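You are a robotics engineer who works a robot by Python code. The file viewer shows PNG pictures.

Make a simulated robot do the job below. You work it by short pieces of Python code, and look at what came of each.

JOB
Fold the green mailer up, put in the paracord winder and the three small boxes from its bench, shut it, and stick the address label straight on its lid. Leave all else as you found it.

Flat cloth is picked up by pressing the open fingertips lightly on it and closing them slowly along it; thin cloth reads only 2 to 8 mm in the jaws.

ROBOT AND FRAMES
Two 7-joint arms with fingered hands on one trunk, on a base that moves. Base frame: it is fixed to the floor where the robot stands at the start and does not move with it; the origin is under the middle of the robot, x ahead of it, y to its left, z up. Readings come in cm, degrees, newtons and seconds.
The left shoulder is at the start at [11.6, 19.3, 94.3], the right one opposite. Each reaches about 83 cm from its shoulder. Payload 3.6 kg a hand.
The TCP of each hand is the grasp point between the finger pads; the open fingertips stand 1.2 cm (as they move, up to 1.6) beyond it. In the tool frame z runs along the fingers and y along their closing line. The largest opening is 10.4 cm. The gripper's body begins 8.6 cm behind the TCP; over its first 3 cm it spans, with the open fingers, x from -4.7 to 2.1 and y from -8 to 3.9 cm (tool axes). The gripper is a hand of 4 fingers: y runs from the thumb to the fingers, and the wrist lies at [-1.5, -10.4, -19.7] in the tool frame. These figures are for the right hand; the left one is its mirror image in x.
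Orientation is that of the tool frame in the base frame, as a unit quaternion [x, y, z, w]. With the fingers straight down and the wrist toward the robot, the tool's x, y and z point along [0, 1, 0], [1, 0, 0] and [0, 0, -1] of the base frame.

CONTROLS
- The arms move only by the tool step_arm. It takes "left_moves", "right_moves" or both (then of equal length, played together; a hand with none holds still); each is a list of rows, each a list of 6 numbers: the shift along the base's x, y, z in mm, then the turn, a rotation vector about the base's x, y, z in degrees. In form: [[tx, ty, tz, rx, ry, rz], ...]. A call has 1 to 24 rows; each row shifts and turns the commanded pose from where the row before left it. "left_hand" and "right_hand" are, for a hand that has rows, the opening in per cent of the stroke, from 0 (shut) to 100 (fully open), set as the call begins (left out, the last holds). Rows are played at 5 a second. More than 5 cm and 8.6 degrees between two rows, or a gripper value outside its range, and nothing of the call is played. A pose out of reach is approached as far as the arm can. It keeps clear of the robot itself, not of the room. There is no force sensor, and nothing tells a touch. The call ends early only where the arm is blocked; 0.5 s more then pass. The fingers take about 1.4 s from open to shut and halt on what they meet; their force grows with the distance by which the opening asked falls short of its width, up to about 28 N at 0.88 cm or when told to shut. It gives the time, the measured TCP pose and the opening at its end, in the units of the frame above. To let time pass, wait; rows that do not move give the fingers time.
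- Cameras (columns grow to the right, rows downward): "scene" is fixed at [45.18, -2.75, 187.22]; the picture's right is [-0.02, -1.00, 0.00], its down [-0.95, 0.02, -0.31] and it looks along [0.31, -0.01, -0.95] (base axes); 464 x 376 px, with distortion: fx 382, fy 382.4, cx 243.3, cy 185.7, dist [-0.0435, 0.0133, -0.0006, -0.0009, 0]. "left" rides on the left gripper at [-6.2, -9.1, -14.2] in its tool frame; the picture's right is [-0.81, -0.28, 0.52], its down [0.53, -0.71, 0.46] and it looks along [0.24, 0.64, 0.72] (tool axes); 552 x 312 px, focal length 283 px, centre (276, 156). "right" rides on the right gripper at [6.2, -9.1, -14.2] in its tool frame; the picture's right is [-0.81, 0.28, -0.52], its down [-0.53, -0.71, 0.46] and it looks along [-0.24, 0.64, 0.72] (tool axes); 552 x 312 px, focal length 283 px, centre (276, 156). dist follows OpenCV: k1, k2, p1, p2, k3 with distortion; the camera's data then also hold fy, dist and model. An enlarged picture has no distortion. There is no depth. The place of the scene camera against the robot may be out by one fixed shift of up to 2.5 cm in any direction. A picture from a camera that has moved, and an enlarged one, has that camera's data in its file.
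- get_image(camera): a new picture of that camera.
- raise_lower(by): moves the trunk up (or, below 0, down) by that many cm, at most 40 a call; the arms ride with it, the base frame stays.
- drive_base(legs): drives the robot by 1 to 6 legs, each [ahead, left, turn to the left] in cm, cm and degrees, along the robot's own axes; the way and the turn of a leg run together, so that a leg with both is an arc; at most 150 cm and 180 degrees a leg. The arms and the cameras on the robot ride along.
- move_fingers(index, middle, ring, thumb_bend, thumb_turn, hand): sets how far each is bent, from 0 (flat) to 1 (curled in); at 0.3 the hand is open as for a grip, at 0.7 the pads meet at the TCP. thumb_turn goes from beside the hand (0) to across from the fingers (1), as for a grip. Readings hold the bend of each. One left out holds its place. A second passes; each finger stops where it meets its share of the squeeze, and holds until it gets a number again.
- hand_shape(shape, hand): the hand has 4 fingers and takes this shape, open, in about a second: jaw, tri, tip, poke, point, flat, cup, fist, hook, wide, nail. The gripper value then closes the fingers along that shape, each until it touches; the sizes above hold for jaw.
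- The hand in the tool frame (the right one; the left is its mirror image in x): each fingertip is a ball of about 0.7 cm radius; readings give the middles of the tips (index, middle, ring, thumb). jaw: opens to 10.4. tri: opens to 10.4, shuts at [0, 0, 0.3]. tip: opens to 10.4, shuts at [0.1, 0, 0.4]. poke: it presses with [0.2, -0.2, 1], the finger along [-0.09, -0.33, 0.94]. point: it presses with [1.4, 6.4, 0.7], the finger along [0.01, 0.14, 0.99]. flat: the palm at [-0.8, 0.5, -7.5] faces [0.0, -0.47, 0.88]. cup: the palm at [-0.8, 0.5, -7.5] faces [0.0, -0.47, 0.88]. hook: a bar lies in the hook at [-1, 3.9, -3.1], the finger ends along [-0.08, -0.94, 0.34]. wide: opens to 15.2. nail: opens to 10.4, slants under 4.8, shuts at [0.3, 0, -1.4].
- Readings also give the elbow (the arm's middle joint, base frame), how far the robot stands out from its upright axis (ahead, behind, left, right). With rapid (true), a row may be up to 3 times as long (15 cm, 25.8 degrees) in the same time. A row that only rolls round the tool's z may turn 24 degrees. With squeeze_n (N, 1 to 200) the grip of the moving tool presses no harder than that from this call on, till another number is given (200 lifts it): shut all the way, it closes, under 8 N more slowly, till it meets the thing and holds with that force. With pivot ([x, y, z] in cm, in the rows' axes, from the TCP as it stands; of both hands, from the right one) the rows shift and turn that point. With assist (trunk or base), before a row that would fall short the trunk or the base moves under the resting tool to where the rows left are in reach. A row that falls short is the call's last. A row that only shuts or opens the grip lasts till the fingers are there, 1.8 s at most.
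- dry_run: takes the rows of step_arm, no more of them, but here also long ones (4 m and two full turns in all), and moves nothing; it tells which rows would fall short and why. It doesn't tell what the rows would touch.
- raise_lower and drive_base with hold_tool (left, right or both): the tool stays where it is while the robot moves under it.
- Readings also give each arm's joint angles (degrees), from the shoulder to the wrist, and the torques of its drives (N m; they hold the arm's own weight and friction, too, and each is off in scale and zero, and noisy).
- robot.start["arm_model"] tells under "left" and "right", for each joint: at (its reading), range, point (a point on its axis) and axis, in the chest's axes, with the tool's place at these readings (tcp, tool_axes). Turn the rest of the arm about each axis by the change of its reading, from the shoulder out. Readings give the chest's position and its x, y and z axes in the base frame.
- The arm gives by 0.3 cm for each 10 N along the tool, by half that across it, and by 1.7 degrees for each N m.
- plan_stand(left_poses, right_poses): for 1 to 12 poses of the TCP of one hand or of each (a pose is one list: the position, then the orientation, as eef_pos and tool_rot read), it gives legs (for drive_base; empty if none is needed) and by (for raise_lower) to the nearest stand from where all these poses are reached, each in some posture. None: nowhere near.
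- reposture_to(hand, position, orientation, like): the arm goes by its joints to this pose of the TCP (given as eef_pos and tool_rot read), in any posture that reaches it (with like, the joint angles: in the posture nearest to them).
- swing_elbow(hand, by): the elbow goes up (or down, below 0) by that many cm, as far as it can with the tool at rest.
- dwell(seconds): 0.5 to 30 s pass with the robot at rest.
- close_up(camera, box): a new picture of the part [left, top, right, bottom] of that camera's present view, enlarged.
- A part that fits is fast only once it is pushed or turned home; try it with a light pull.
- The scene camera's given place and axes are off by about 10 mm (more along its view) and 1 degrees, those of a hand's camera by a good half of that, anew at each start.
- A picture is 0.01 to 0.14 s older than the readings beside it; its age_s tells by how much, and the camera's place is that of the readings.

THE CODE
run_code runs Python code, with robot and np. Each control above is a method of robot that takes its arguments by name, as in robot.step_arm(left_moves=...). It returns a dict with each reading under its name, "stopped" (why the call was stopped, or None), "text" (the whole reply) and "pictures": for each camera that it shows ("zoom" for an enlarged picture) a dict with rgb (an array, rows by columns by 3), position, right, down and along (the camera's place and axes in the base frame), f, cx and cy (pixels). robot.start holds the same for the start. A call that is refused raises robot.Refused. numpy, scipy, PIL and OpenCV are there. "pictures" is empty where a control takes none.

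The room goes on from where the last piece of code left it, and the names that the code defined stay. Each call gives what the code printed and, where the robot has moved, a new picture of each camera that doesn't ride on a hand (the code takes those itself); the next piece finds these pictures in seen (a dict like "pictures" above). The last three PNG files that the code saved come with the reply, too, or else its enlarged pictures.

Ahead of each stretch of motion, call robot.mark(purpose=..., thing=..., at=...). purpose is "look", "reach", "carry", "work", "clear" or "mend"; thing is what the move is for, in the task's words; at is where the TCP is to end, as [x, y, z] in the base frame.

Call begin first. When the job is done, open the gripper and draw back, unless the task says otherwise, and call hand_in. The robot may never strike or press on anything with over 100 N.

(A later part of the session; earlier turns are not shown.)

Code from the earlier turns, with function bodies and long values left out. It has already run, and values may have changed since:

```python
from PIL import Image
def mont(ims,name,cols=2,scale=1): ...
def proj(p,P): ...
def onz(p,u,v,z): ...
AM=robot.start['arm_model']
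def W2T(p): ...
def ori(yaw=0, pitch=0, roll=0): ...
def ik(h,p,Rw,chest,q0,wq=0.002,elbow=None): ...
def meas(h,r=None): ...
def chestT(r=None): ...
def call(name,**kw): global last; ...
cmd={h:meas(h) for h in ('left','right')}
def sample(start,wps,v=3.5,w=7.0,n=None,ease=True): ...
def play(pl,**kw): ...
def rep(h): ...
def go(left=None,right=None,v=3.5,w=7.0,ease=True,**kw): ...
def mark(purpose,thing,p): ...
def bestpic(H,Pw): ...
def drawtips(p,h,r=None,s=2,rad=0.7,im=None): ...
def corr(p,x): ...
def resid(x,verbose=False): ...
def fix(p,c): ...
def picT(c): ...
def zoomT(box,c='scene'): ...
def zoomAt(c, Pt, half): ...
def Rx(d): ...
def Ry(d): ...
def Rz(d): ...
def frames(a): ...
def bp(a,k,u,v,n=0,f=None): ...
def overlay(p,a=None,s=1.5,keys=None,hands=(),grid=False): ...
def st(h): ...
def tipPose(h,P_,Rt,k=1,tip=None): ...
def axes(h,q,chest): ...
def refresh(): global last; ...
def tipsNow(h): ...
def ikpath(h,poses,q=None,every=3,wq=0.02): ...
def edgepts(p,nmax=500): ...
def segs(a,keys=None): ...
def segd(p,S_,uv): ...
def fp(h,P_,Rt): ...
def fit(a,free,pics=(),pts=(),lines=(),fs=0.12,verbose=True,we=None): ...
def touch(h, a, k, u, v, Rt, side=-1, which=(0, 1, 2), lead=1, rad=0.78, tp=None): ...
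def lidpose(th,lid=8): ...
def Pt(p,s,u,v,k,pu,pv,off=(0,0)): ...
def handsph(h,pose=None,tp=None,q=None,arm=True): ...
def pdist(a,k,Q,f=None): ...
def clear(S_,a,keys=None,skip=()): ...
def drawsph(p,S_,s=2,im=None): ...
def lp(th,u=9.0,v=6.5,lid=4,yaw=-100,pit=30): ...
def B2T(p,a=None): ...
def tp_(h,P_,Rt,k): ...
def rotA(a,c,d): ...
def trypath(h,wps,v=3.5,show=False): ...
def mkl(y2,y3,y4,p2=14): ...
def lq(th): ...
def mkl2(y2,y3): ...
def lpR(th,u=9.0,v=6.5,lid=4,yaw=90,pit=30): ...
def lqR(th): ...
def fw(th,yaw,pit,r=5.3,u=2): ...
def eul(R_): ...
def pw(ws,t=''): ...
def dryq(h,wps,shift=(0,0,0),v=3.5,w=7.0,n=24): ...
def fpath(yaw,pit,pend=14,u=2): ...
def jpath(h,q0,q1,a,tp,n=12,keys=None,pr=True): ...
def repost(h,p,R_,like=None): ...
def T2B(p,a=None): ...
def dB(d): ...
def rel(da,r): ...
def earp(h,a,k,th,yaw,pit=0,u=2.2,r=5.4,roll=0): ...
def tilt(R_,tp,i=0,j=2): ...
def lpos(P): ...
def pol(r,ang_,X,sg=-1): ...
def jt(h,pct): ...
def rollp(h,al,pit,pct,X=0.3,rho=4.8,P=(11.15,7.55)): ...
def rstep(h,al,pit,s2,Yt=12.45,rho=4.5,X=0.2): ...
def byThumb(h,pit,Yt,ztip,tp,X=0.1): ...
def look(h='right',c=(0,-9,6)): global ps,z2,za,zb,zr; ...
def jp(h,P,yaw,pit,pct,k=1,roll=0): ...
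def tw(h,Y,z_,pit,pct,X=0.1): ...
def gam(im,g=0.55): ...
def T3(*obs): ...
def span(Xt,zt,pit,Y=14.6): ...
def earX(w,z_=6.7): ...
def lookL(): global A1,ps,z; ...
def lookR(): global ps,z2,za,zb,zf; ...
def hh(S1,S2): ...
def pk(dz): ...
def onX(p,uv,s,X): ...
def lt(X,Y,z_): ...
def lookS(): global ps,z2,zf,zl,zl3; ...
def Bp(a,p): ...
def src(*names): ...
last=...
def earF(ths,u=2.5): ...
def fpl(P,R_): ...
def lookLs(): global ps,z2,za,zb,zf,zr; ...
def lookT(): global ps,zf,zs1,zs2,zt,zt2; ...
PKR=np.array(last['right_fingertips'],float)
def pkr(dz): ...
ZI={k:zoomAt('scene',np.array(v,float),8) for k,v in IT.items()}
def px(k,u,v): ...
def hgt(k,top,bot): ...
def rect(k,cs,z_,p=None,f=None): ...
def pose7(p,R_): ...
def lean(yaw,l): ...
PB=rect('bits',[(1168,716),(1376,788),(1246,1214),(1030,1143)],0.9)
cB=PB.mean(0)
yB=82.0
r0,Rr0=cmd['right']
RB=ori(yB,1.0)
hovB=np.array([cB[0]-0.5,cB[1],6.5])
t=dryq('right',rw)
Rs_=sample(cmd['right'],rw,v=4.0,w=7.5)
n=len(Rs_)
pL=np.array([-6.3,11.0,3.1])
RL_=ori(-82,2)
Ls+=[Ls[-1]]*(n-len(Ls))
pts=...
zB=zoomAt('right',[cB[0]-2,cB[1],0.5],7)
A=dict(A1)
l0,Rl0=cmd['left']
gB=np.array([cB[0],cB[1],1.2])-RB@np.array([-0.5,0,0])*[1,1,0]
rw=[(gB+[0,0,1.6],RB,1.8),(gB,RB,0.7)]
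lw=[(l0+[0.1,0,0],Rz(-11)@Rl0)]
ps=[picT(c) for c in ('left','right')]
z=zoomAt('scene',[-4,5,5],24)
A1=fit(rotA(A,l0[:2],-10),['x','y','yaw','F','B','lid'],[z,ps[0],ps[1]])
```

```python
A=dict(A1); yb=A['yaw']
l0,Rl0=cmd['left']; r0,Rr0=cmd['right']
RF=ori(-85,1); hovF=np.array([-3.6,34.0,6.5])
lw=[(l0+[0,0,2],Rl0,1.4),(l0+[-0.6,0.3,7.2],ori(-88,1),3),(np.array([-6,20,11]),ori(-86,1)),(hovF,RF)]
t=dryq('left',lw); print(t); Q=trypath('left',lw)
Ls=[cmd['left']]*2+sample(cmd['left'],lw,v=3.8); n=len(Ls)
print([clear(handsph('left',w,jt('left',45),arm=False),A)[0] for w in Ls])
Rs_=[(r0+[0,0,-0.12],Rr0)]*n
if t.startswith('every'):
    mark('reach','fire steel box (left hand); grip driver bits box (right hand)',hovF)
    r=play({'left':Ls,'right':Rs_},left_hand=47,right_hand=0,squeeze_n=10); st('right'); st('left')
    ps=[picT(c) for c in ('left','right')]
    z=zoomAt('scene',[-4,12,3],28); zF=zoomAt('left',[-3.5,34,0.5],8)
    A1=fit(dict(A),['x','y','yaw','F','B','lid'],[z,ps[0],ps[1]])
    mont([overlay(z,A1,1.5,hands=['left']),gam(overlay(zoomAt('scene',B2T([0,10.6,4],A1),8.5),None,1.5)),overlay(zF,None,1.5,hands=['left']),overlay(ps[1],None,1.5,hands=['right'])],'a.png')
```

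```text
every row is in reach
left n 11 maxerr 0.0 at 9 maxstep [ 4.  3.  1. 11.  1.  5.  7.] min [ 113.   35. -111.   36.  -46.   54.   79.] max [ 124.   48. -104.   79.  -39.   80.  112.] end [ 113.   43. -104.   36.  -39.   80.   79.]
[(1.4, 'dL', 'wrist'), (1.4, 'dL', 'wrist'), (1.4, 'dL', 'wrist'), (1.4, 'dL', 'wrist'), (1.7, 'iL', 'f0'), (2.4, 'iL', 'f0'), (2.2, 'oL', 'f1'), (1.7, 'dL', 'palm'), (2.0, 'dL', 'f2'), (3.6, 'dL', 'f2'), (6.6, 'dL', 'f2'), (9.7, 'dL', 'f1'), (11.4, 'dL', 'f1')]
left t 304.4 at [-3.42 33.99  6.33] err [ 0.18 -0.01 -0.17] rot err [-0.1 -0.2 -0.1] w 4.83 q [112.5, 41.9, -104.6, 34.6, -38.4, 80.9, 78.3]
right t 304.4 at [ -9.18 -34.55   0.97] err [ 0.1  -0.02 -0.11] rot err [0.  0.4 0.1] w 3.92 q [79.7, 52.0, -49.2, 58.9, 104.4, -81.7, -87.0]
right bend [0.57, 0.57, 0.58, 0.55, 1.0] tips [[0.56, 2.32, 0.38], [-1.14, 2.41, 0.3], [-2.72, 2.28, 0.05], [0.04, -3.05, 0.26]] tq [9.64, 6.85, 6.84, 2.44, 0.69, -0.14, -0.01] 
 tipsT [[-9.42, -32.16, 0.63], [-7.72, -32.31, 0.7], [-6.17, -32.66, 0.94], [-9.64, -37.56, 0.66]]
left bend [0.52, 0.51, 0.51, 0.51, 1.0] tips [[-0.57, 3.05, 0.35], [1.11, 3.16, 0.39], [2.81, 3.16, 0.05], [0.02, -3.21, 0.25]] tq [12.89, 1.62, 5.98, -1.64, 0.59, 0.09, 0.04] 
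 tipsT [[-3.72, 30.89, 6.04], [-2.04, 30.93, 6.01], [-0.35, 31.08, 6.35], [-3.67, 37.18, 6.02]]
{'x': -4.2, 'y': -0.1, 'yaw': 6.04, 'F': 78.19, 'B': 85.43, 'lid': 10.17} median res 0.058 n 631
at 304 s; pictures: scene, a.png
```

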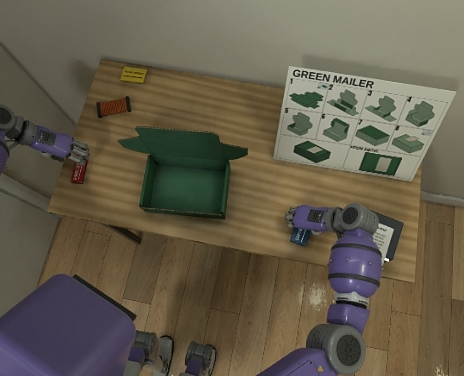

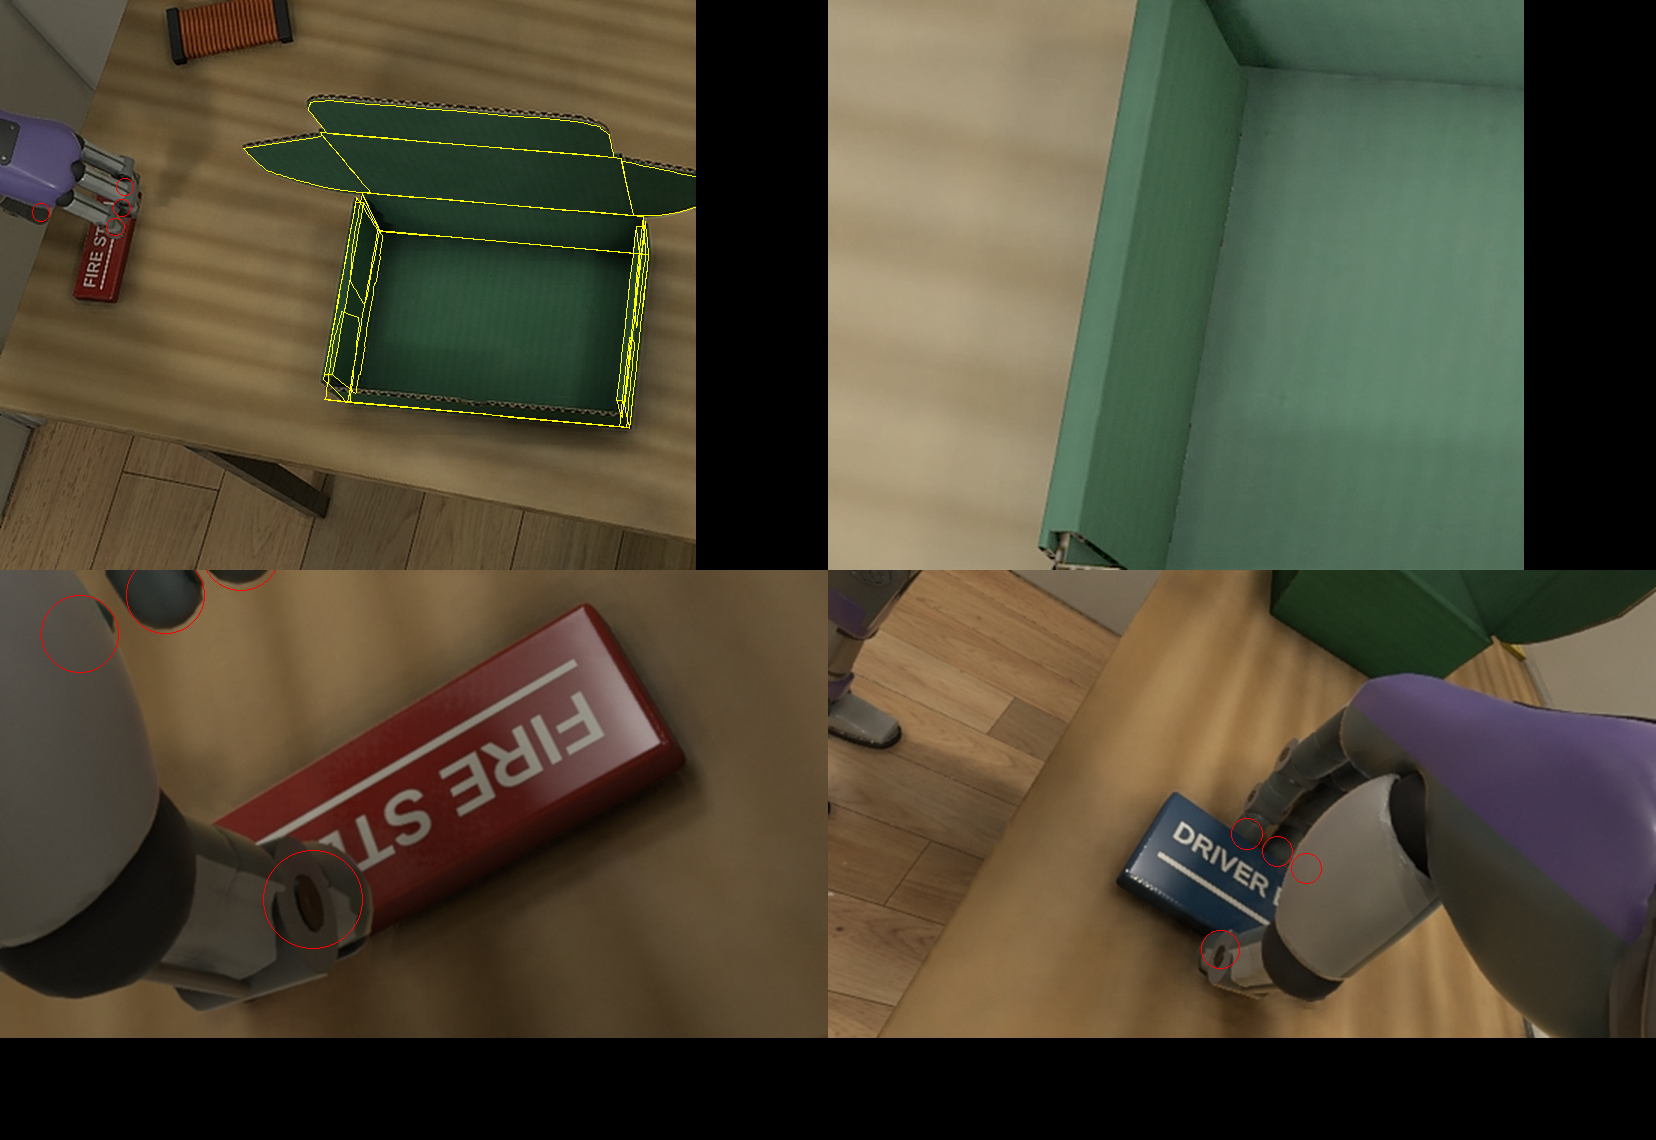

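```python
A.update(x=-4.2,y=-0.1,yaw=6.2); yb=A['yaw']
f1=onz(zF,586/1.5,34/1.5,1.0); f2=onz(zF,672/1.5,177/1.5,1.0); f3=onz(zF,215/1.5,252/1.5,1.0); f4=onz(zF,372/1.5,332/1.5,1.0)
b1,b2=[onz(ZI['fire'],*px('fire',*c),1.0) for c in ((342,243),(499,257))]
print(f1.round(2),f2.round(2),f3.round(2),f4.round(2),b1.round(2),b2.round(2),onz(zF,686/1.5,193/1.5,-0.13).round(2))
cF=(f1+f2+b1+b2)/4; d=(b1+b2-f1-f2)/2; yF=np.degrees(np.arctan2(d[1],d[0])); print(cF,np.linalg.norm(d),yF)
RF=ori(yF-90,1); gF=np.array([cF[0],cF[1],1.1])-RF@np.array([0.5,0,0])*[1,1,0]
r0,Rr0=cmd['right']
Rpl=ori(yb+90,1); offB=Rr0.T@(np.array([cB[0],cB[1]-0.15,0.45])-meas('right')[0]); print(offB)
plB=B2T([-0.3,-5.2,0.45+0.25])-Rpl@offB; print(T2B(plB))
rw=[(r0+[0,0,1.5],Rr0,1.0),(r0+[1,4,8.5],ori(85,1)),(plB+dB([-1.0,-9,10]),Rpl),(plB+dB([-0.6,-1,9.3]),Rpl),(plB+[0,0,2.0],Rpl,2.8),(plB+[0,0,0.0],Rpl,0.7)]
t=dryq('right',rw); print(t); Q=trypath('right',rw)
Rs_=sample(cmd['right'],rw); print([(round(T2B(w[0])[1]),clear(handsph('right',w,jt('right',45),arm=False),A)[0]) for w in Rs_])
print(dryq('left',[(gF,RF)]))
```

```text
[-8.16 31.95  1.  ] [-8.52 35.17  1.  ] [ 0.66 32.84  1.  ] [-2.37 35.66  1.  ] [ 1.05 36.08  1.  ] [ 1.39 32.76  1.  ] [-8.5  35.08 -0.13]
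[-3.56 33.99  1.  ] 9.602840696406204 5.139921305751952
[-0.41 -0.15  0.52]
[-0.71 -5.06  1.22]
every row is in reach
right n 18 maxerr 0.0 at 8 maxstep [3. 5. 1. 4. 1. 2. 4.] min [ 80.  20. -61.  56.  94. -87. -86.] max [ 97.  54. -49.  70. 105. -75. -63.] end [ 90.  20. -61.  56.  94. -75. -72.]
[(-34, (16.5, 'oR', 'f1')), (-34, (16.5, 'oR', 'f1')), (-32, (15.0, 'oR', 'f1')), (-31, (13.9, 'dR', 'f2')), (-28, (11.6, 'dR', 'f2')), (-25, (9.2, 'dR', 'f2')), (-22, (6.8, 'oR', 'f0')), (-19, (4.2, 'oR', 'f0')), (-15, (2.7, 'oR', 'f1')), (-12, (2.9, 'iR', 'f1')), (-9, (2.3, 'iR', 'thumb')), (-6, (2.0, 'iR', 'thumb')), (-6, (1.1, 'iR', 'thumb')), (-5, (0.5, 'iR', 'thumb')), (-5, (-0.1, 'iR', 'thumb')), (-5, (-0.2, 'iR', 'thumb')), (-5, (-0.2, 'iR', 'thumb')), (-5, (-0.2, 'iR', 'thumb'))]
every row is in reach
at 304 s; pictures: scene
```

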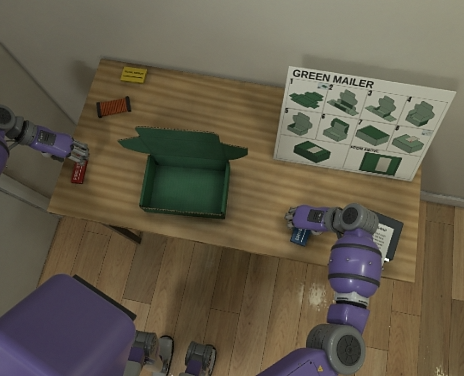

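```python
plB=B2T([-0.5,-4.2,0.45+0.25])-Rpl@offB
mark('carry','driver bits box into the green mailer',plB)
r=go(right=[(r0+[0,0,1.2],Rr0,0.8),(r0+[0.3,1.0,4.5],Rr0,2.0)],left=[(gF+[0,0,1.5],RF,1.8),(gF,RF,0.7)]); st('right'); st('left')
ps=[picT(c) for c in ('left','right')]
mont([overlay(ps[0],None,1.5,hands=['left']),overlay(ps[1],None,1.5,hands=['right'])],'a.png')
```

```text
left t 306.0 at [-3.9  33.92  1.12] err [ 0.15 -0.02  0.02] rot err [ 0.1  0.1 -0.3] w 4.83 q [105.8, 38.1, -103.1, 27.1, -37.2, 79.7, 72.7]
right t 306.0 at [ -8.92 -33.5    5.49] err [ 0.06  0.03 -0.09] rot err [-0.1  0.3  0.1] w 3.84 q [83.7, 54.6, -50.3, 65.3, 105.7, -83.5, -80.5]
right bend [0.57, 0.57, 0.58, 0.55, 1.0] tips [[0.56, 2.32, 0.38], [-1.14, 2.41, 0.3], [-2.79, 2.36, 0.03], [-0.08, -3.23, 0.37]] tq [10.42, 7.06, 8.35, 2.45, 0.89, -0.12, 0.0] 
 tipsT [[-9.16, -31.11, 5.15], [-7.46, -31.26, 5.22], [-5.83, -31.54, 5.48], [-9.29, -36.7, 5.07]]
left bend [0.52, 0.51, 0.51, 0.51, 1.0] tips [[-0.57, 3.05, 0.35], [1.11, 3.16, 0.39], [2.81, 3.16, 0.05], [0.02, -3.21, 0.25]] tq [12.93, 2.74, 5.34, -1.59, 0.66, 0.16, -0.02] 
 tipsT [[-4.22, 30.83, 0.82], [-2.53, 30.86, 0.78], [-0.84, 31.01, 1.12], [-4.15, 37.11, 0.82]]
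at 306 s; pictures: scene, a.png
```

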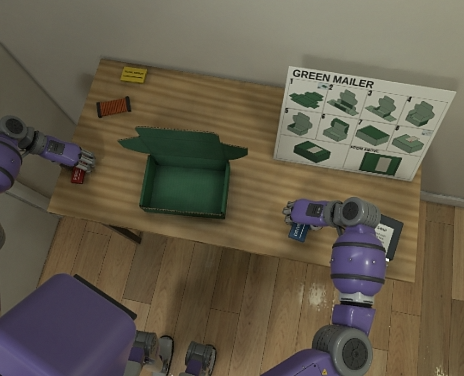

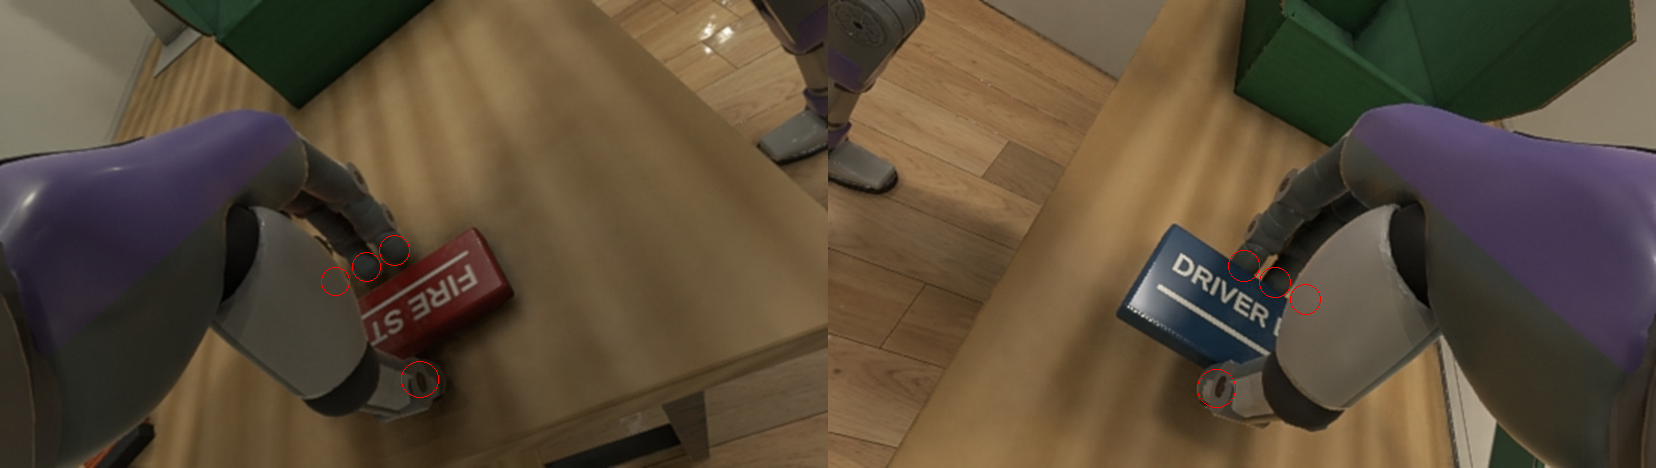

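```python
offB[1]=-0.35; plB=B2T([-0.5,-4.2,0.45+0.22])-Rpl@offB
r0,Rr0=cmd['right']; l0,Rl0=cmd['left']
rw=[(r0+[1.0,5,4.6],ori(87,1)),(plB+dB([-0.8,-10,10]),Rpl),(plB+dB([-0.5,-0.6,9.3]),Rpl),(plB+[0,0,2.0],Rpl,2.8),(plB,Rpl,0.7)]
Rs_=sample(cmd['right'],rw); n=len(Rs_)
lw=[(l0+[0,0,1.2],Rl0,0.7),(l0+[-0.3,-2,7],Rl0,2.0),(np.array([-5.5,26,11]),ori(yb-90,1),2.0)]
Ls=[(l0+[0,0,-0.05],Rl0)]*6+sample(cmd['left'],lw,n=n-6); print(n)
t=dryq('right',rw); t2=dryq('left',lw); print(t,t2)
if t.startswith('every') and t2.startswith('every'):
    r=play({'left':Ls,'right':Rs_},left_hand=0,squeeze_n=10); st('right'); st('left')
    ps=[picT(c) for c in ('left','right')]
    z=zoomAt('scene',[-4,8,3],26)
    mont([overlay(z,A,1.5,hands=['left','right'],keys=['base','F']),overlay(z,None,1.5),overlay(ps[0],None,1.5,hands=['left']),gam(overlay(ps[1],None,1.5,hands=['right']),.7)],'a.png')
```

```text
16
every row is in reach every row is in reach
left t 309.7 at [-5.51 25.94 11.08] err [-0.01 -0.06  0.08] rot err [-0.   0.1  0.2] w 2.79 q [122.7, 50.1, -108.7, 66.6, -42.5, 66.7, 98.8]
right t 309.7 at [-4.64 -4.09  1.43] err [ 0.05 -0.06  0.24] rot err [-0.1 -0.1 -0. ] w 3.84 q [89.2, 18.9, -59.4, 56.9, 91.4, -75.5, -70.2]
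right bend [0.57, 0.58, 0.58, 0.55, 1.0] tips [[0.56, 2.32, 0.38], [-1.14, 2.41, 0.3], [-2.79, 2.36, 0.03], [-0.08, -3.23, 0.37]] tq [12.2, 0.53, 6.05, 3.86, 0.56, 0.43, 0.03] 
 tipsT [[-5.45, -1.84, 1.09], [-3.77, -1.57, 1.17], [-2.13, -1.44, 1.44], [-4.22, -7.29, 1.01]]
left bend [0.6, 0.6, 0.61, 0.58, 1.0] tips [[-0.64, 2.15, 0.4], [1.14, 2.03, 0.42], [2.72, 2.0, 0.07], [0.05, -2.43, 0.27]] tq [12.46, -0.46, 9.66, -1.5, 0.68, -0.06, -0.04] 
 tipsT [[-5.9, 23.73, 10.72], [-4.15, 24.05, 10.7], [-2.58, 24.26, 11.04], [-5.73, 28.36, 10.77]]
at 310 s; pictures: scene, a.png
```

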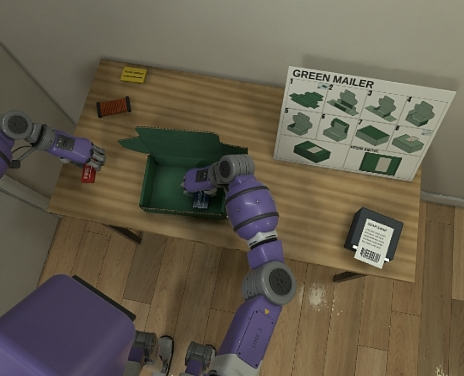

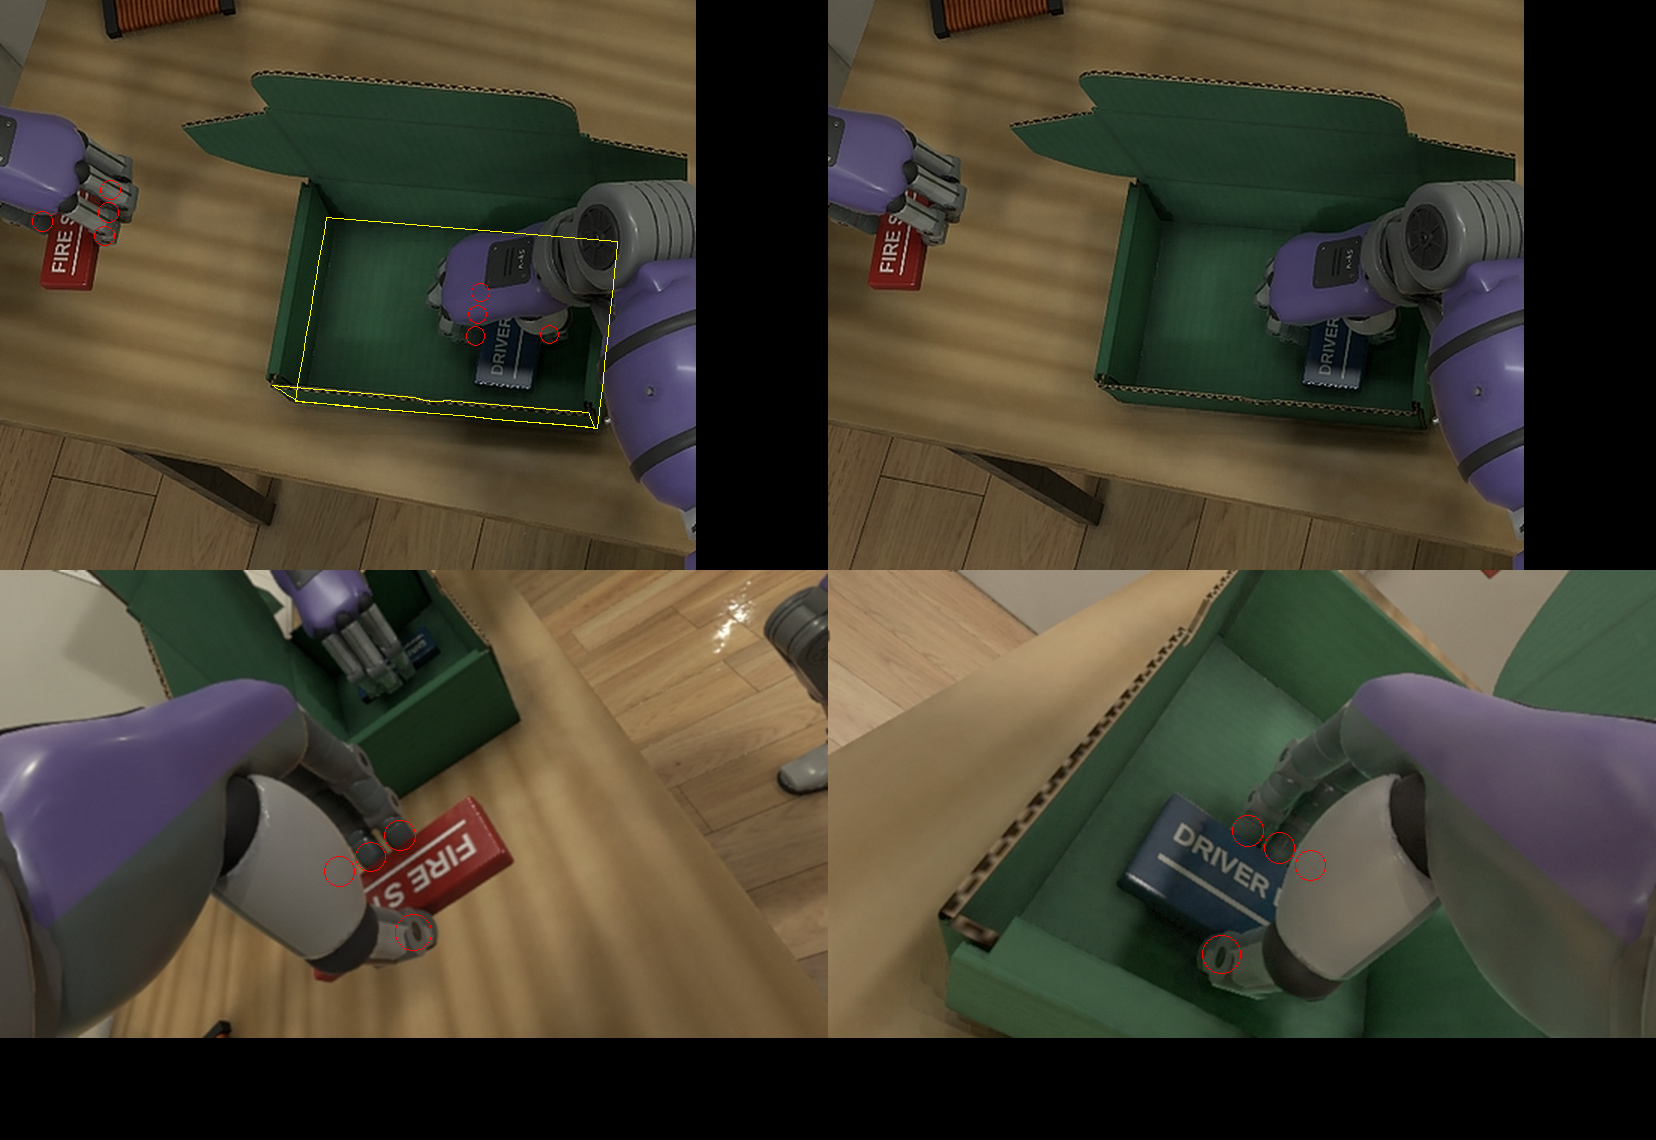

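```python
r0,Rr0=cmd['right']; l0,Rl0=cmd['left']
park=np.array([-29,-22,12.]); Rpk=ori(80,6)
rw=[(r0+[0,0,1.6],Rr0,1.2),(r0+dB([-0.6,0,9.0]),Rr0,3),(np.array([-14,-12,12]),ori(90,3)),(park,Rpk)]
Rs_=[(r0+[0,0,0.15],Rr0)]*2+sample(cmd['right'],rw,v=3.8)
RFp=ori(yb-90,1); offF=np.array([0.35,-0.15,0.6]); plF=B2T([-0.45,-4.1,0])-RFp@offF*[1,1,0]+[0,0,2.5]
lw=[(plF+dB([-0.8,14,8.6]),RFp),(plF+dB([-0.6,4,7.5]),RFp),(plF+[0,0,2.0],RFp,2.6),(plF,RFp,0.6)]
Ls=[cmd['left']]*5+sample(cmd['left'],lw,v=3.5); n=max(len(Ls),len(Rs_)); Rs_+=[Rs_[-1]]*(n-len(Rs_)); Ls+=[Ls[-1]]*(n-len(Ls)); print(n)
cl=[(clear(handsph('right',w,jt('right',52),arm=False),A)[0][0],clear(handsph('left',l,jt('left',32),arm=False),A)[0],hh(handsph('right',w,jt('right',52),arm=False),handsph('left',l,jt('left',32),arm=False))[0]) for w,l in zip(Rs_,Ls)]; print(cl)
t=dryq('right',rw); t2=dryq('left',lw); print(t,t2); Q=trypath('right',rw)
if t.startswith('every') and t2.startswith('every') and min(c[2] for c in cl)>2:
    mark('carry','fire steel box into the green mailer',plF)
    r=play({'left':Ls,'right':Rs_},right_hand=52); st('left')
    ps=[picT(c) for c in ('left','right')]
    z=zoomAt('scene',[-4,0,3],22)
    mont([overlay(z,A,1.5,hands=['left','right'],keys=['base','F']),overlay(z,None,1.5),gam(overlay(ps[0],None,1.5,hands=['left']),.7),gam(overlay(ps[1],None,1.5,hands=['right']),.7)],'a.png')
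```

```text
20
[(0.2, (4.4, 'dL', 'f2'), np.float64(20.1)), (0.2, (4.4, 'dL', 'f2'), np.float64(20.1)), (0.7, (4.4, 'dL', 'f2'), np.float64(20.0)), (1.0, (4.4, 'dL', 'f2'), np.float64(19.4)), (2.1, (4.4, 'dL', 'f2'), np.float64(18.6)), (3.0, (3.2, 'dL', 'f2'), np.float64(16.5)), (2.7, (2.0, 'dL', 'f2'), np.float64(14.6)), (2.4, (1.9, 'dL', 'palm'), np.float64(14.2)), (3.5, (2.6, 'dL', 'palm'), np.float64(14.1)), (4.3, (3.1, 'oL', 'thumb'), np.float64(14.1)), (5.8, (2.4, 'iL', 'thumb'), np.float64(14.4)), (8.3, (3.2, 'tuck', 'wrist'), np.float64(15.5)), (11.3, (2.4, 'tuck', 'wrist'), np.float64(17.2)), (14.6, (1.9, 'tuck', 'wrist'), np.float64(20.1)), (16.3, (1.8, 'tuck', 'wrist'), np.float64(21.7)), (16.3, (1.1, 'iR', 'f1'), np.float64(21.4)), (16.3, (0.9, 'iR', 'f1'), np.float64(21.5)), (16.3, (0.9, 'iR', 'f1'), np.float64(21.6)), (16.3, (0.9, 'iR', 'f1'), np.float64(21.7)), (16.3, (0.9, 'iR', 'f1'), np.float64(21.8))]
every row is in reach every row is in reach
right n 14 maxerr 0.0 at 12 maxstep [ 4. 10.  2. 10.  6.  7.  5.] min [ 66.  19. -59.  58.  92. -81. -70.] max [ 94.  92. -47. 131. 118. -49. -44.] end [ 66.  92. -50. 131. 118. -49. -56.]
left t 314.0 at [-4.35 -4.49  2.5 ] err [ 0.19 -0.09  0.  ] rot err [-0.2  0.   0.1] w 2.8 q [114.6, 14.2, -111.7, 62.1, -48.7, 41.1, 123.0]
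right t 314.0 at [-28.77 -21.86  12.07] err [0.23 0.14 0.07] rot err [-0.2  0.1  0.1] w 5.42 q [61.8, 91.6, -45.4, 131.0, 117.4, -49.7, -54.9]
left bend [0.6, 0.6, 0.61, 0.58, 1.0] tips [[-0.51, 2.14, 0.33], [1.14, 2.03, 0.42], [2.83, 1.92, 0.04], [0.05, -2.43, 0.27]] tq [13.86, -0.61, 8.77, -0.69, 0.39, -0.56, 0.01] 
 tipsT [[-4.62, -6.68, 2.21], [-3.0, -6.39, 2.12], [-1.33, -6.09, 2.5], [-4.57, -2.07, 2.18]]
at 314 s; pictures: scene, a.png
```

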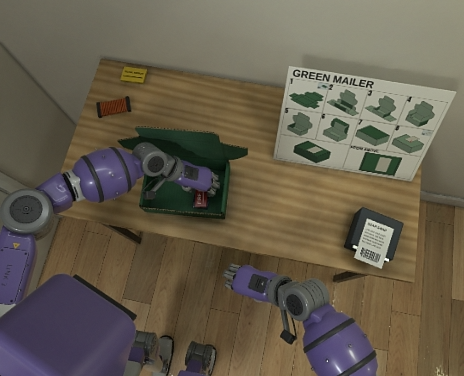

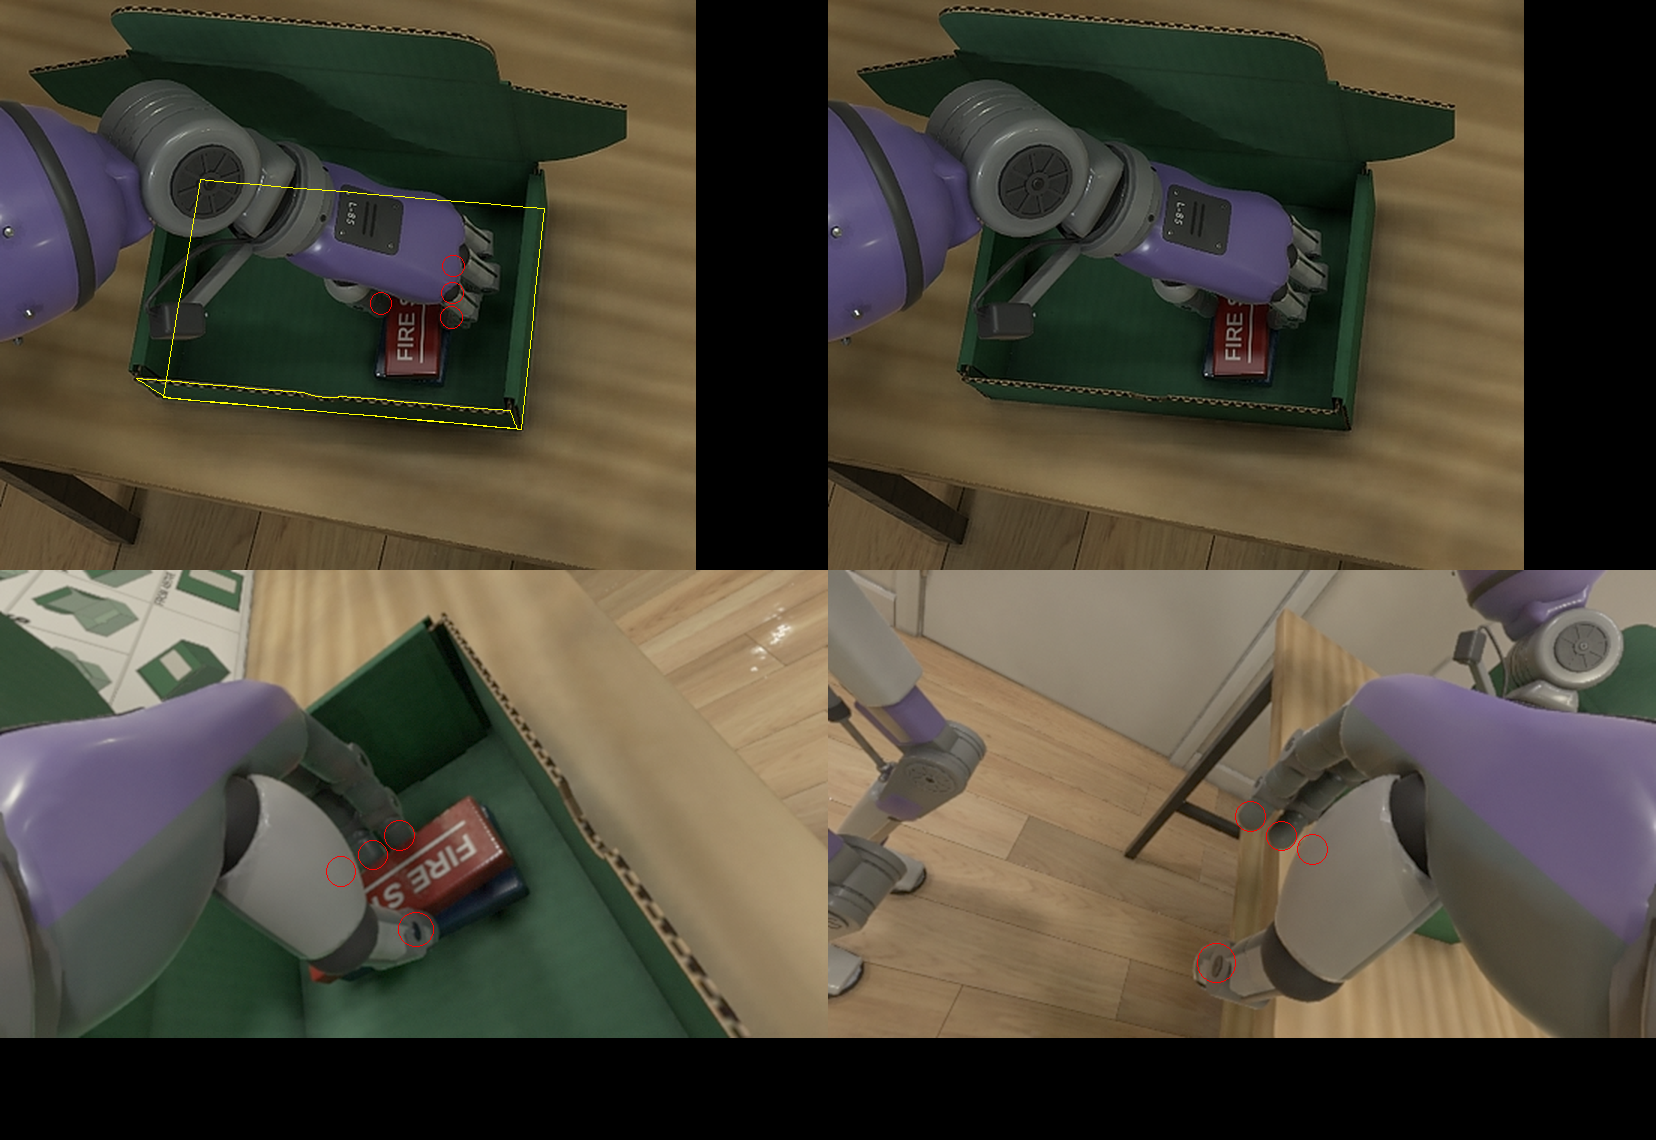

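```python
PM=rect('mirror',[(210,849),(574,896),(517,1110),(150,1056)],0.9); cM=PM.mean(0)
PW=rect('wind',[(845,402),(1343,301),(1378,514),(874,618)],0.95); cW=PW.mean(0)
RM=ori(2.5,1); gM=np.array([cM[0]-0.1,cM[1]-0.35,1.08])
l0,Rl0=cmd['left']
out=[(l0+[0,0,1.6],Rl0,1.2),(l0+dB([-1.2,1.5,7.6]),Rl0,3),(np.array([-9,10,11.5]),ori(-62,1)),(np.array([-8,24,11]),ori(-25,1))]
for D,E in ((18,0),(20,0),(22,0),(24,0),(26,0),(22,4),(24,4)):
    sh=np.array([-D,-E,0.]); w=out+[(gM+sh+[0,0,7.5],RM),(gM+sh,RM)]
    print(D,E,dryq('left',w)[:200])
sh=np.array([-24,0,0.]); w=out+[(gM+sh+[0,0,7.5],RM)]
Q=trypath('left',w+[(gM+sh,RM)])
print([(clear(handsph('left',l,jt('left',50),arm=False),A)[0]) for l in sample(cmd['left'],w)])
zh=zoomAt('scene',meas('right')[0]+[0,2,3],8); Image.fromarray(overlay(zh,None,1.5,hands=['right'])).save('a.png')
```

```text
mirror centre [30.66 27.06  0.9 ] e1 7.73 -87.7 e2 5.06 -177.4
wind centre [18.15 30.03  0.95] e1 10.28 -65.5 e2 5.06 -155.4
18 0 left hand would fall short: row 19 (row 19: joint 5, 7 at its end (1 is at the shoulder); short by 3.5 cm and 5.0 degrees; another posture of the arm reaches the last pose; with assist the robot looks
20 0 left hand would fall short: row 19 (row 19: joint 5, 7 at its end (1 is at the shoulder); short by 3.4 cm and 6.0 degrees; another posture of the arm reaches the last pose; with assist the robot looks
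22 0 left hand would fall short: row 18 (row 18: joint 5, 7 at its end (1 is at the shoulder); short by 3.5 cm and 6.0 degrees; another posture of the arm reaches the last pose; with assist the robot looks
24 0 left hand would fall short: row 17, 18 (row 17: joint 5, 7 at its end (1 is at the shoulder); short by 2.2 cm and 5.0 degrees; another posture of the arm reaches the last pose; with assist the robot l
26 0 left hand would fall short: row 17, 18 (row 17: joint 5, 7 at its end (1 is at the shoulder); short by 2.1 cm and 5.0 degrees; another posture of the arm reaches the last pose; with assist the robot l
22 4 left hand would fall short: row 17, 18 (row 17: joint 5, 7 at its end (1 is at the shoulder); short by 1.8 cm and 3.0 degrees; another posture of the arm reaches the last pose; with assist the robot l
24 4 left hand would fall short: row 16, 17, 18 (row 16: joint 5, 7 at its end (1 is at the shoulder); short by 0.9 cm and 2.0 degrees; another posture of the arm reaches the last pose; with assist the rob
left n 20 maxerr 4.6 at 16 maxstep [ 7.  6. 11. 14.  7.  7.  9.] min [ 115.   15. -147.   45.  -68.   17.  124.] max [ 152.   54. -112.  105.  -31.   43.  172.] end [ 121.   26. -147.   45.  -31.   19.  172.]
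[(0.4, 'iR', 'f1'), (0.8, 'iR', 'f1'), (2.2, 'tuck', 'wrist'), (2.8, 'tuck', 'wrist'), (4.4, 'tuck', 'wrist'), (3.7, 'iL', 'thumb'), (2.6, 'iL', 'thumb'), (3.7, 'iL', 'f1'), (2.8, 'iL', 'f1'), (3.1, 'oL', 'f0'), (2.5, 'dL', 'f2'), (3.2, 'dL', 'f1'), (5.0, 'dL', 'f1'), (4.6, 'dL', 'f0'), (5.3, 'dL', 'f0'), (6.5, 'dL', 'palm'), (4.9, 'dL', 'cam'), (3.4, 'dL', 'cam')]
at 314 s; pictures: scene, a.png
```

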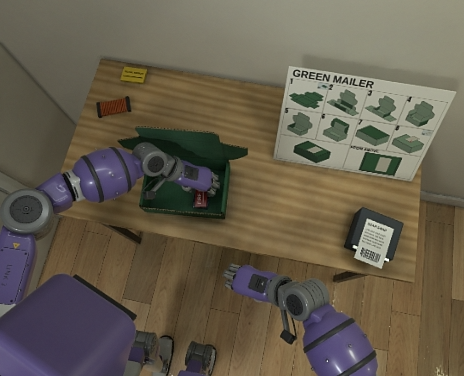

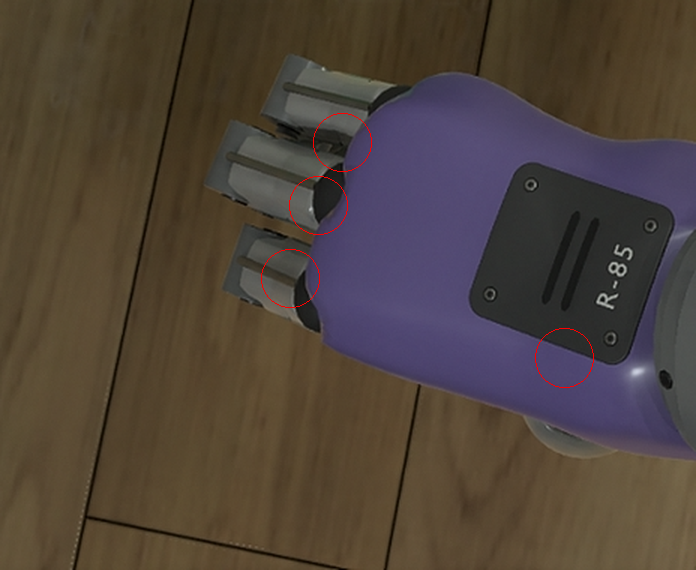

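```python
print(AM['left']['range'])
cT=chestT(); gM=np.array([29.55,cM[1]-0.4,1.08])
sh=np.array([-22,0,0.])
for seed in ([120,20,-130,60,-10,-90,125],[156,35,-59,97,83,-115,58],[60,30,-60,50,100,-90,-60],[20,30,-20,50,-90,90,-60],[120,30,-120,50,170,90,-60]):
    q,e,a=ik('left',gM+sh,RM,cT,np.array(seed,float),wq=0.01); print(q.round(),round(e,2),round(a,1))
res=[]
for via in ([(-12,6,12,-58,14),(-14,12,12,-28,18),(-6,22,11,-5,10)],
            [(-12,4,12,-55,18),(-13,8,12,-22,22),(-7,20,11,0,12)],
            [(-10,4,12,-55,10),(-10,8,12,-22,15),(-8,20,11,0,10)],
            [(-12,8,12,-58,25),(-12,18,12,-28,30),(-3,25,11,-5,15)],
            [(-10,10,12,-62,20),(-8,23,11,-30,28),(0,27,10,-5,18)]):
    w=out[:2]+[(np.array(v[:3],float),ori(v[3],v[4])) for v in via]+[(gM+sh+[0,0,7.5],RM),(gM+sh,RM)]
    print(via,dryq('left',w)[:160]); Q=trypath('left',w)
    print(min((clear(handsph('left',l,jt('left',60),arm=False),A)[0]) for l in sample(cmd['left'],w)[3:]))
```

```text
[[-66.0, 170.0], [-23.0, 147.0], [-147.0, 147.0], [2.0, 144.0], [-164.0, 164.0], [-115.0, 115.0], [-172.0, 172.0]]
[ 109.   37. -104.   61.   65.  -38.   44.] 0.06 0.2
[ 98.  38. -82.  61.  56. -46.  36.] 0.03 0.0
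[ 81.  30. -42.  61.  37. -58.  20.] 0.02 0.1
[  85.   33.  -53.   61. -138.   55. -154.] 0.03 0.0
[ 127.   26. -147.   60.   96.  -18.   47.] 0.16 0.4
[(-12, 6, 12, -58, 14), (-14, 12, 12, -28, 18), (-6, 22, 11, -5, 10)] every row is in reach
left n 23 maxerr 0.4 at 8 maxstep [ 9.  7. 13. 13. 43. 13. 42.] min [ 115.   15. -147.   61.  -59.  -39.   48.] max [ 151.   53. -112.  132.   83.   43.  156.] end [ 121.   33. -129.   61.   79.  -27.   49.]
(1.2, 'dL', 'cam')
[(-12, 4, 12, -55, 18), (-13, 8, 12, -22, 22), (-7, 20, 11, 0, 12)] every row is in reach
left n 25 maxerr 0.2 at 8 maxstep [ 8.  6. 12. 13. 18. 14. 19.] min [ 115.   15. -147.   61.  -57.  -53.   48.] max [ 149.   48. -112.  134.   82.   43.  154.] end [ 120.   33. -128.   61.   79.  -27.   49.]
(1.2, 'dL', 'cam')
[(-10, 4, 12, -55, 10), (-10, 8, 12, -22, 15), (-8, 20, 11, 0, 10)] every row is in reach
left n 25 maxerr 0.7 at 8 maxstep [ 9.  5. 13. 13. 44. 13. 40.] min [ 115.   15. -147.   61.  -58.  -49.   48.] max [ 152.   48. -112.  125.   82.   43.  163.] end [ 120.   33. -128.   61.   78.  -27.   49.]
(1.2, 'dL', 'cam')
[(-12, 8, 12, -58, 25), (-12, 18, 12, -28, 30), (-3, 25, 11, -5, 15)] every row is in reach
left n 23 maxerr 0.2 at 19 maxstep [ 8.  8. 12. 15. 24. 10. 25.] min [ 115.   15. -147.   61.  -58.  -33.   48.] max [ 149.   68. -112.  129.   85.   42.  144.] end [ 122.   32. -132.   61.   81.  -25.   50.]
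(1.2, 'dL', 'cam')
[(-10, 10, 12, -62, 20), (-8, 23, 11, -30, 28), (0, 27, 10, -5, 18)] every row is in reach
left n 22 maxerr 0.2 at 18 maxstep [ 7.  9. 11. 14. 31.  8. 30.] min [ 115.   15. -147.   61.  -58.  -29.   48.] max [ 146.   69. -112.  115.   85.   43.  144.] end [ 122.   32. -132.   61.   81.  -25.   50.]
(1.2, 'dL', 'cam')
at 314 s; pictures: scene
```

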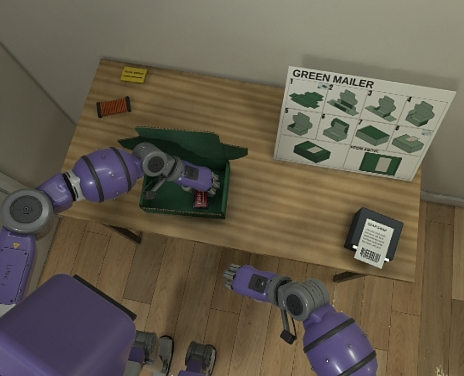

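```python
sh=np.array([-18,0,0.])
via=[(-12,4,12,-55,18),(-13,9,12,-22,22),(-7,23,11,0,12),(2,29,10,2,5)]
hovM=gM+[-1.0,0.5,7.0]
w=out[:2]+[(np.array(v[:3],float),ori(v[3],v[4])) for v in via]+[(hovM+sh,RM)]
t=dryq('left',w+[(gM+sh,RM)]); print(t); Q=trypath('left',w+[(gM+sh,RM)])
Ls=[(l0+[0,0,-0.1],Rl0)]*2+sample(cmd['left'],w,v=3.8,w=7.5)
print([(clear(handsph('left',l,jt('left',60),arm=False),A)[0][0]) for l in Ls], min(hh(handsph('left',l,jt('left',60),arm=False),handsph('right'))[0] for l in Ls))
print(clear(handsph('left',(hovM+sh,RM),jt('left',60),q=Q[-4]),A)[:2])
if t.startswith('every'):
    mark('reach','signal mirror box',gM)
    r=play({'left':Ls[:8]},left_hand=42)
    r=play({'left':Ls[8:]},left_hand=78)
    SL=handsph('left'); SR=handsph('right')
    print([ (d,clear([(s[0]+[d,0,0],s[1],s[2]) for s in SL],A)[0],clear([(s[0]+[d,0,0],s[1],s[2]) for s in SR],A)[0]) for d in (0,6,12,18)])
    print(W2T(np.array(last['left_elbow'])),W2T(np.array(last['right_elbow'])),last['stands out'])
```

```text
every row is in reach
left n 26 maxerr 0.2 at 8 maxstep [ 8.  6. 12. 14. 21. 14. 19.] min [ 113.   15. -147.   39.  -56.  -51.   25.] max [ 149.   53. -112.  133.   96.   42.  154.] end [ 113.   25. -119.   39.   96.  -30.   25.]
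[0.2, 0.2, 0.2, 0.6, 2.2, 2.7, 4.4, 3.3, 2.6, 2.5, 2.8, 2.9, 3.1, 3.3, 3.4, 3.6, 5.0, 4.3, 5.1, 5.8, 7.4, 8.9, 5.6, 3.1, 2.7] 20.0
[(2.7, 'dL', 'cam'), (7.3, 'lid', 'cam')]
left t 316.3 at [-8.47  0.03 10.86] err [ 0.11 -0.02 -0.07] rot err [-0.2 -0.1  0.1] w 4.31 q [132.7, 31.7, -123.6, 96.0, -54.1, 20.1, 146.1]
left t 320.2 at [10.52 27.19  8.04] err [-0.03  0.03 -0.04] rot err [-0.1  0.3  0.2] w 8.24 q [122.1, 32.6, -116.6, 53.3, 87.8, -37.4, 32.0]
[(0, (2.8, 'dL', 'cam'), (16.2, 'F', 'f2')), (6, (6.5, 'dL', 'cam'), (11.4, 'F', 'f2')), (12, (11.9, 'dL', 'cam'), (8.1, 'oR', 'f2')), (18, (14.4, 'dL', 'forearm'), (6.9, 'oR', 'f0'))]
[-27.39  33.93  35.71] [-52.91 -50.84  35.54] [80.2, 26.0, 41.1, 57.2]
at 320 s; pictures: scene
```

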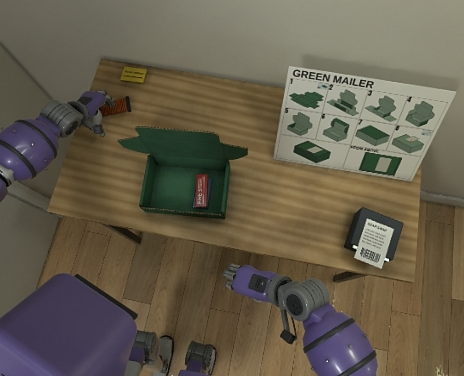

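```python
def drive(legs,**kw):
    b0=np.array(last['robot x, y, heading'],float); m0={h:meas(h) for h in ('left','right')}
    r=call('drive_base',legs=legs,**kw); b1=np.array(last['robot x, y, heading'],float)
    p0=W2T(np.r_[b0[:2],80.2]); p1=W2T(np.r_[b1[:2],80.2]); dR_=Rz(b1[2]-b0[2])
    for h in ('left','right'):
        if kw.get('hold_tool') in (h,'both'): continue
        cmd[h]=(p1+dR_@(cmd[h][0]-p0),dR_@cmd[h][1])
    print('base',p1.round(2),b1[2]+12.5); rep('left'); rep('right'); return r
mark('reach','signal mirror box',gM)
r=drive([[17.5,0,0]])
ps=[picT(c) for c in ('left','right')]
zM=zoomAt('left',[cM[0],cM[1],0.5],9); zs=zoomAt('scene',[30,27,5],12)
mont([overlay(zM,None,1.5,hands=['left']),overlay(zs,None,1.5,hands=['left']),overlay(ps[0],None,1.5,hands=['left']),overlay(ps[1],A,1.5)],'a.png')
print(proj(zM,PM)*1.5)
```

```text
base [-45.11   0.18   0.  ] 0.09999999999999964
left t 322.0 at [28.16 27.29  8.15] err [-0.   -0.41  0.07] rot err [-0.1  0.  -0. ] w 8.27 q [122.3, 32.8, -116.9, 54.0, 87.1, -37.2, 32.9]
right t 322.0 at [-10.99 -21.88  12.02] err [ 0.23 -0.28  0.02] rot err [-0.2  0.1 -0.1] w 5.42 q [62.2, 91.9, -45.1, 131.2, 117.7, -49.9, -54.8]
[[233.41 216.23]
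 [515.13  48.91]
 [619.97 244.99]
 [289.25 414.09]]
at 322 s; pictures: scene, a.png
```

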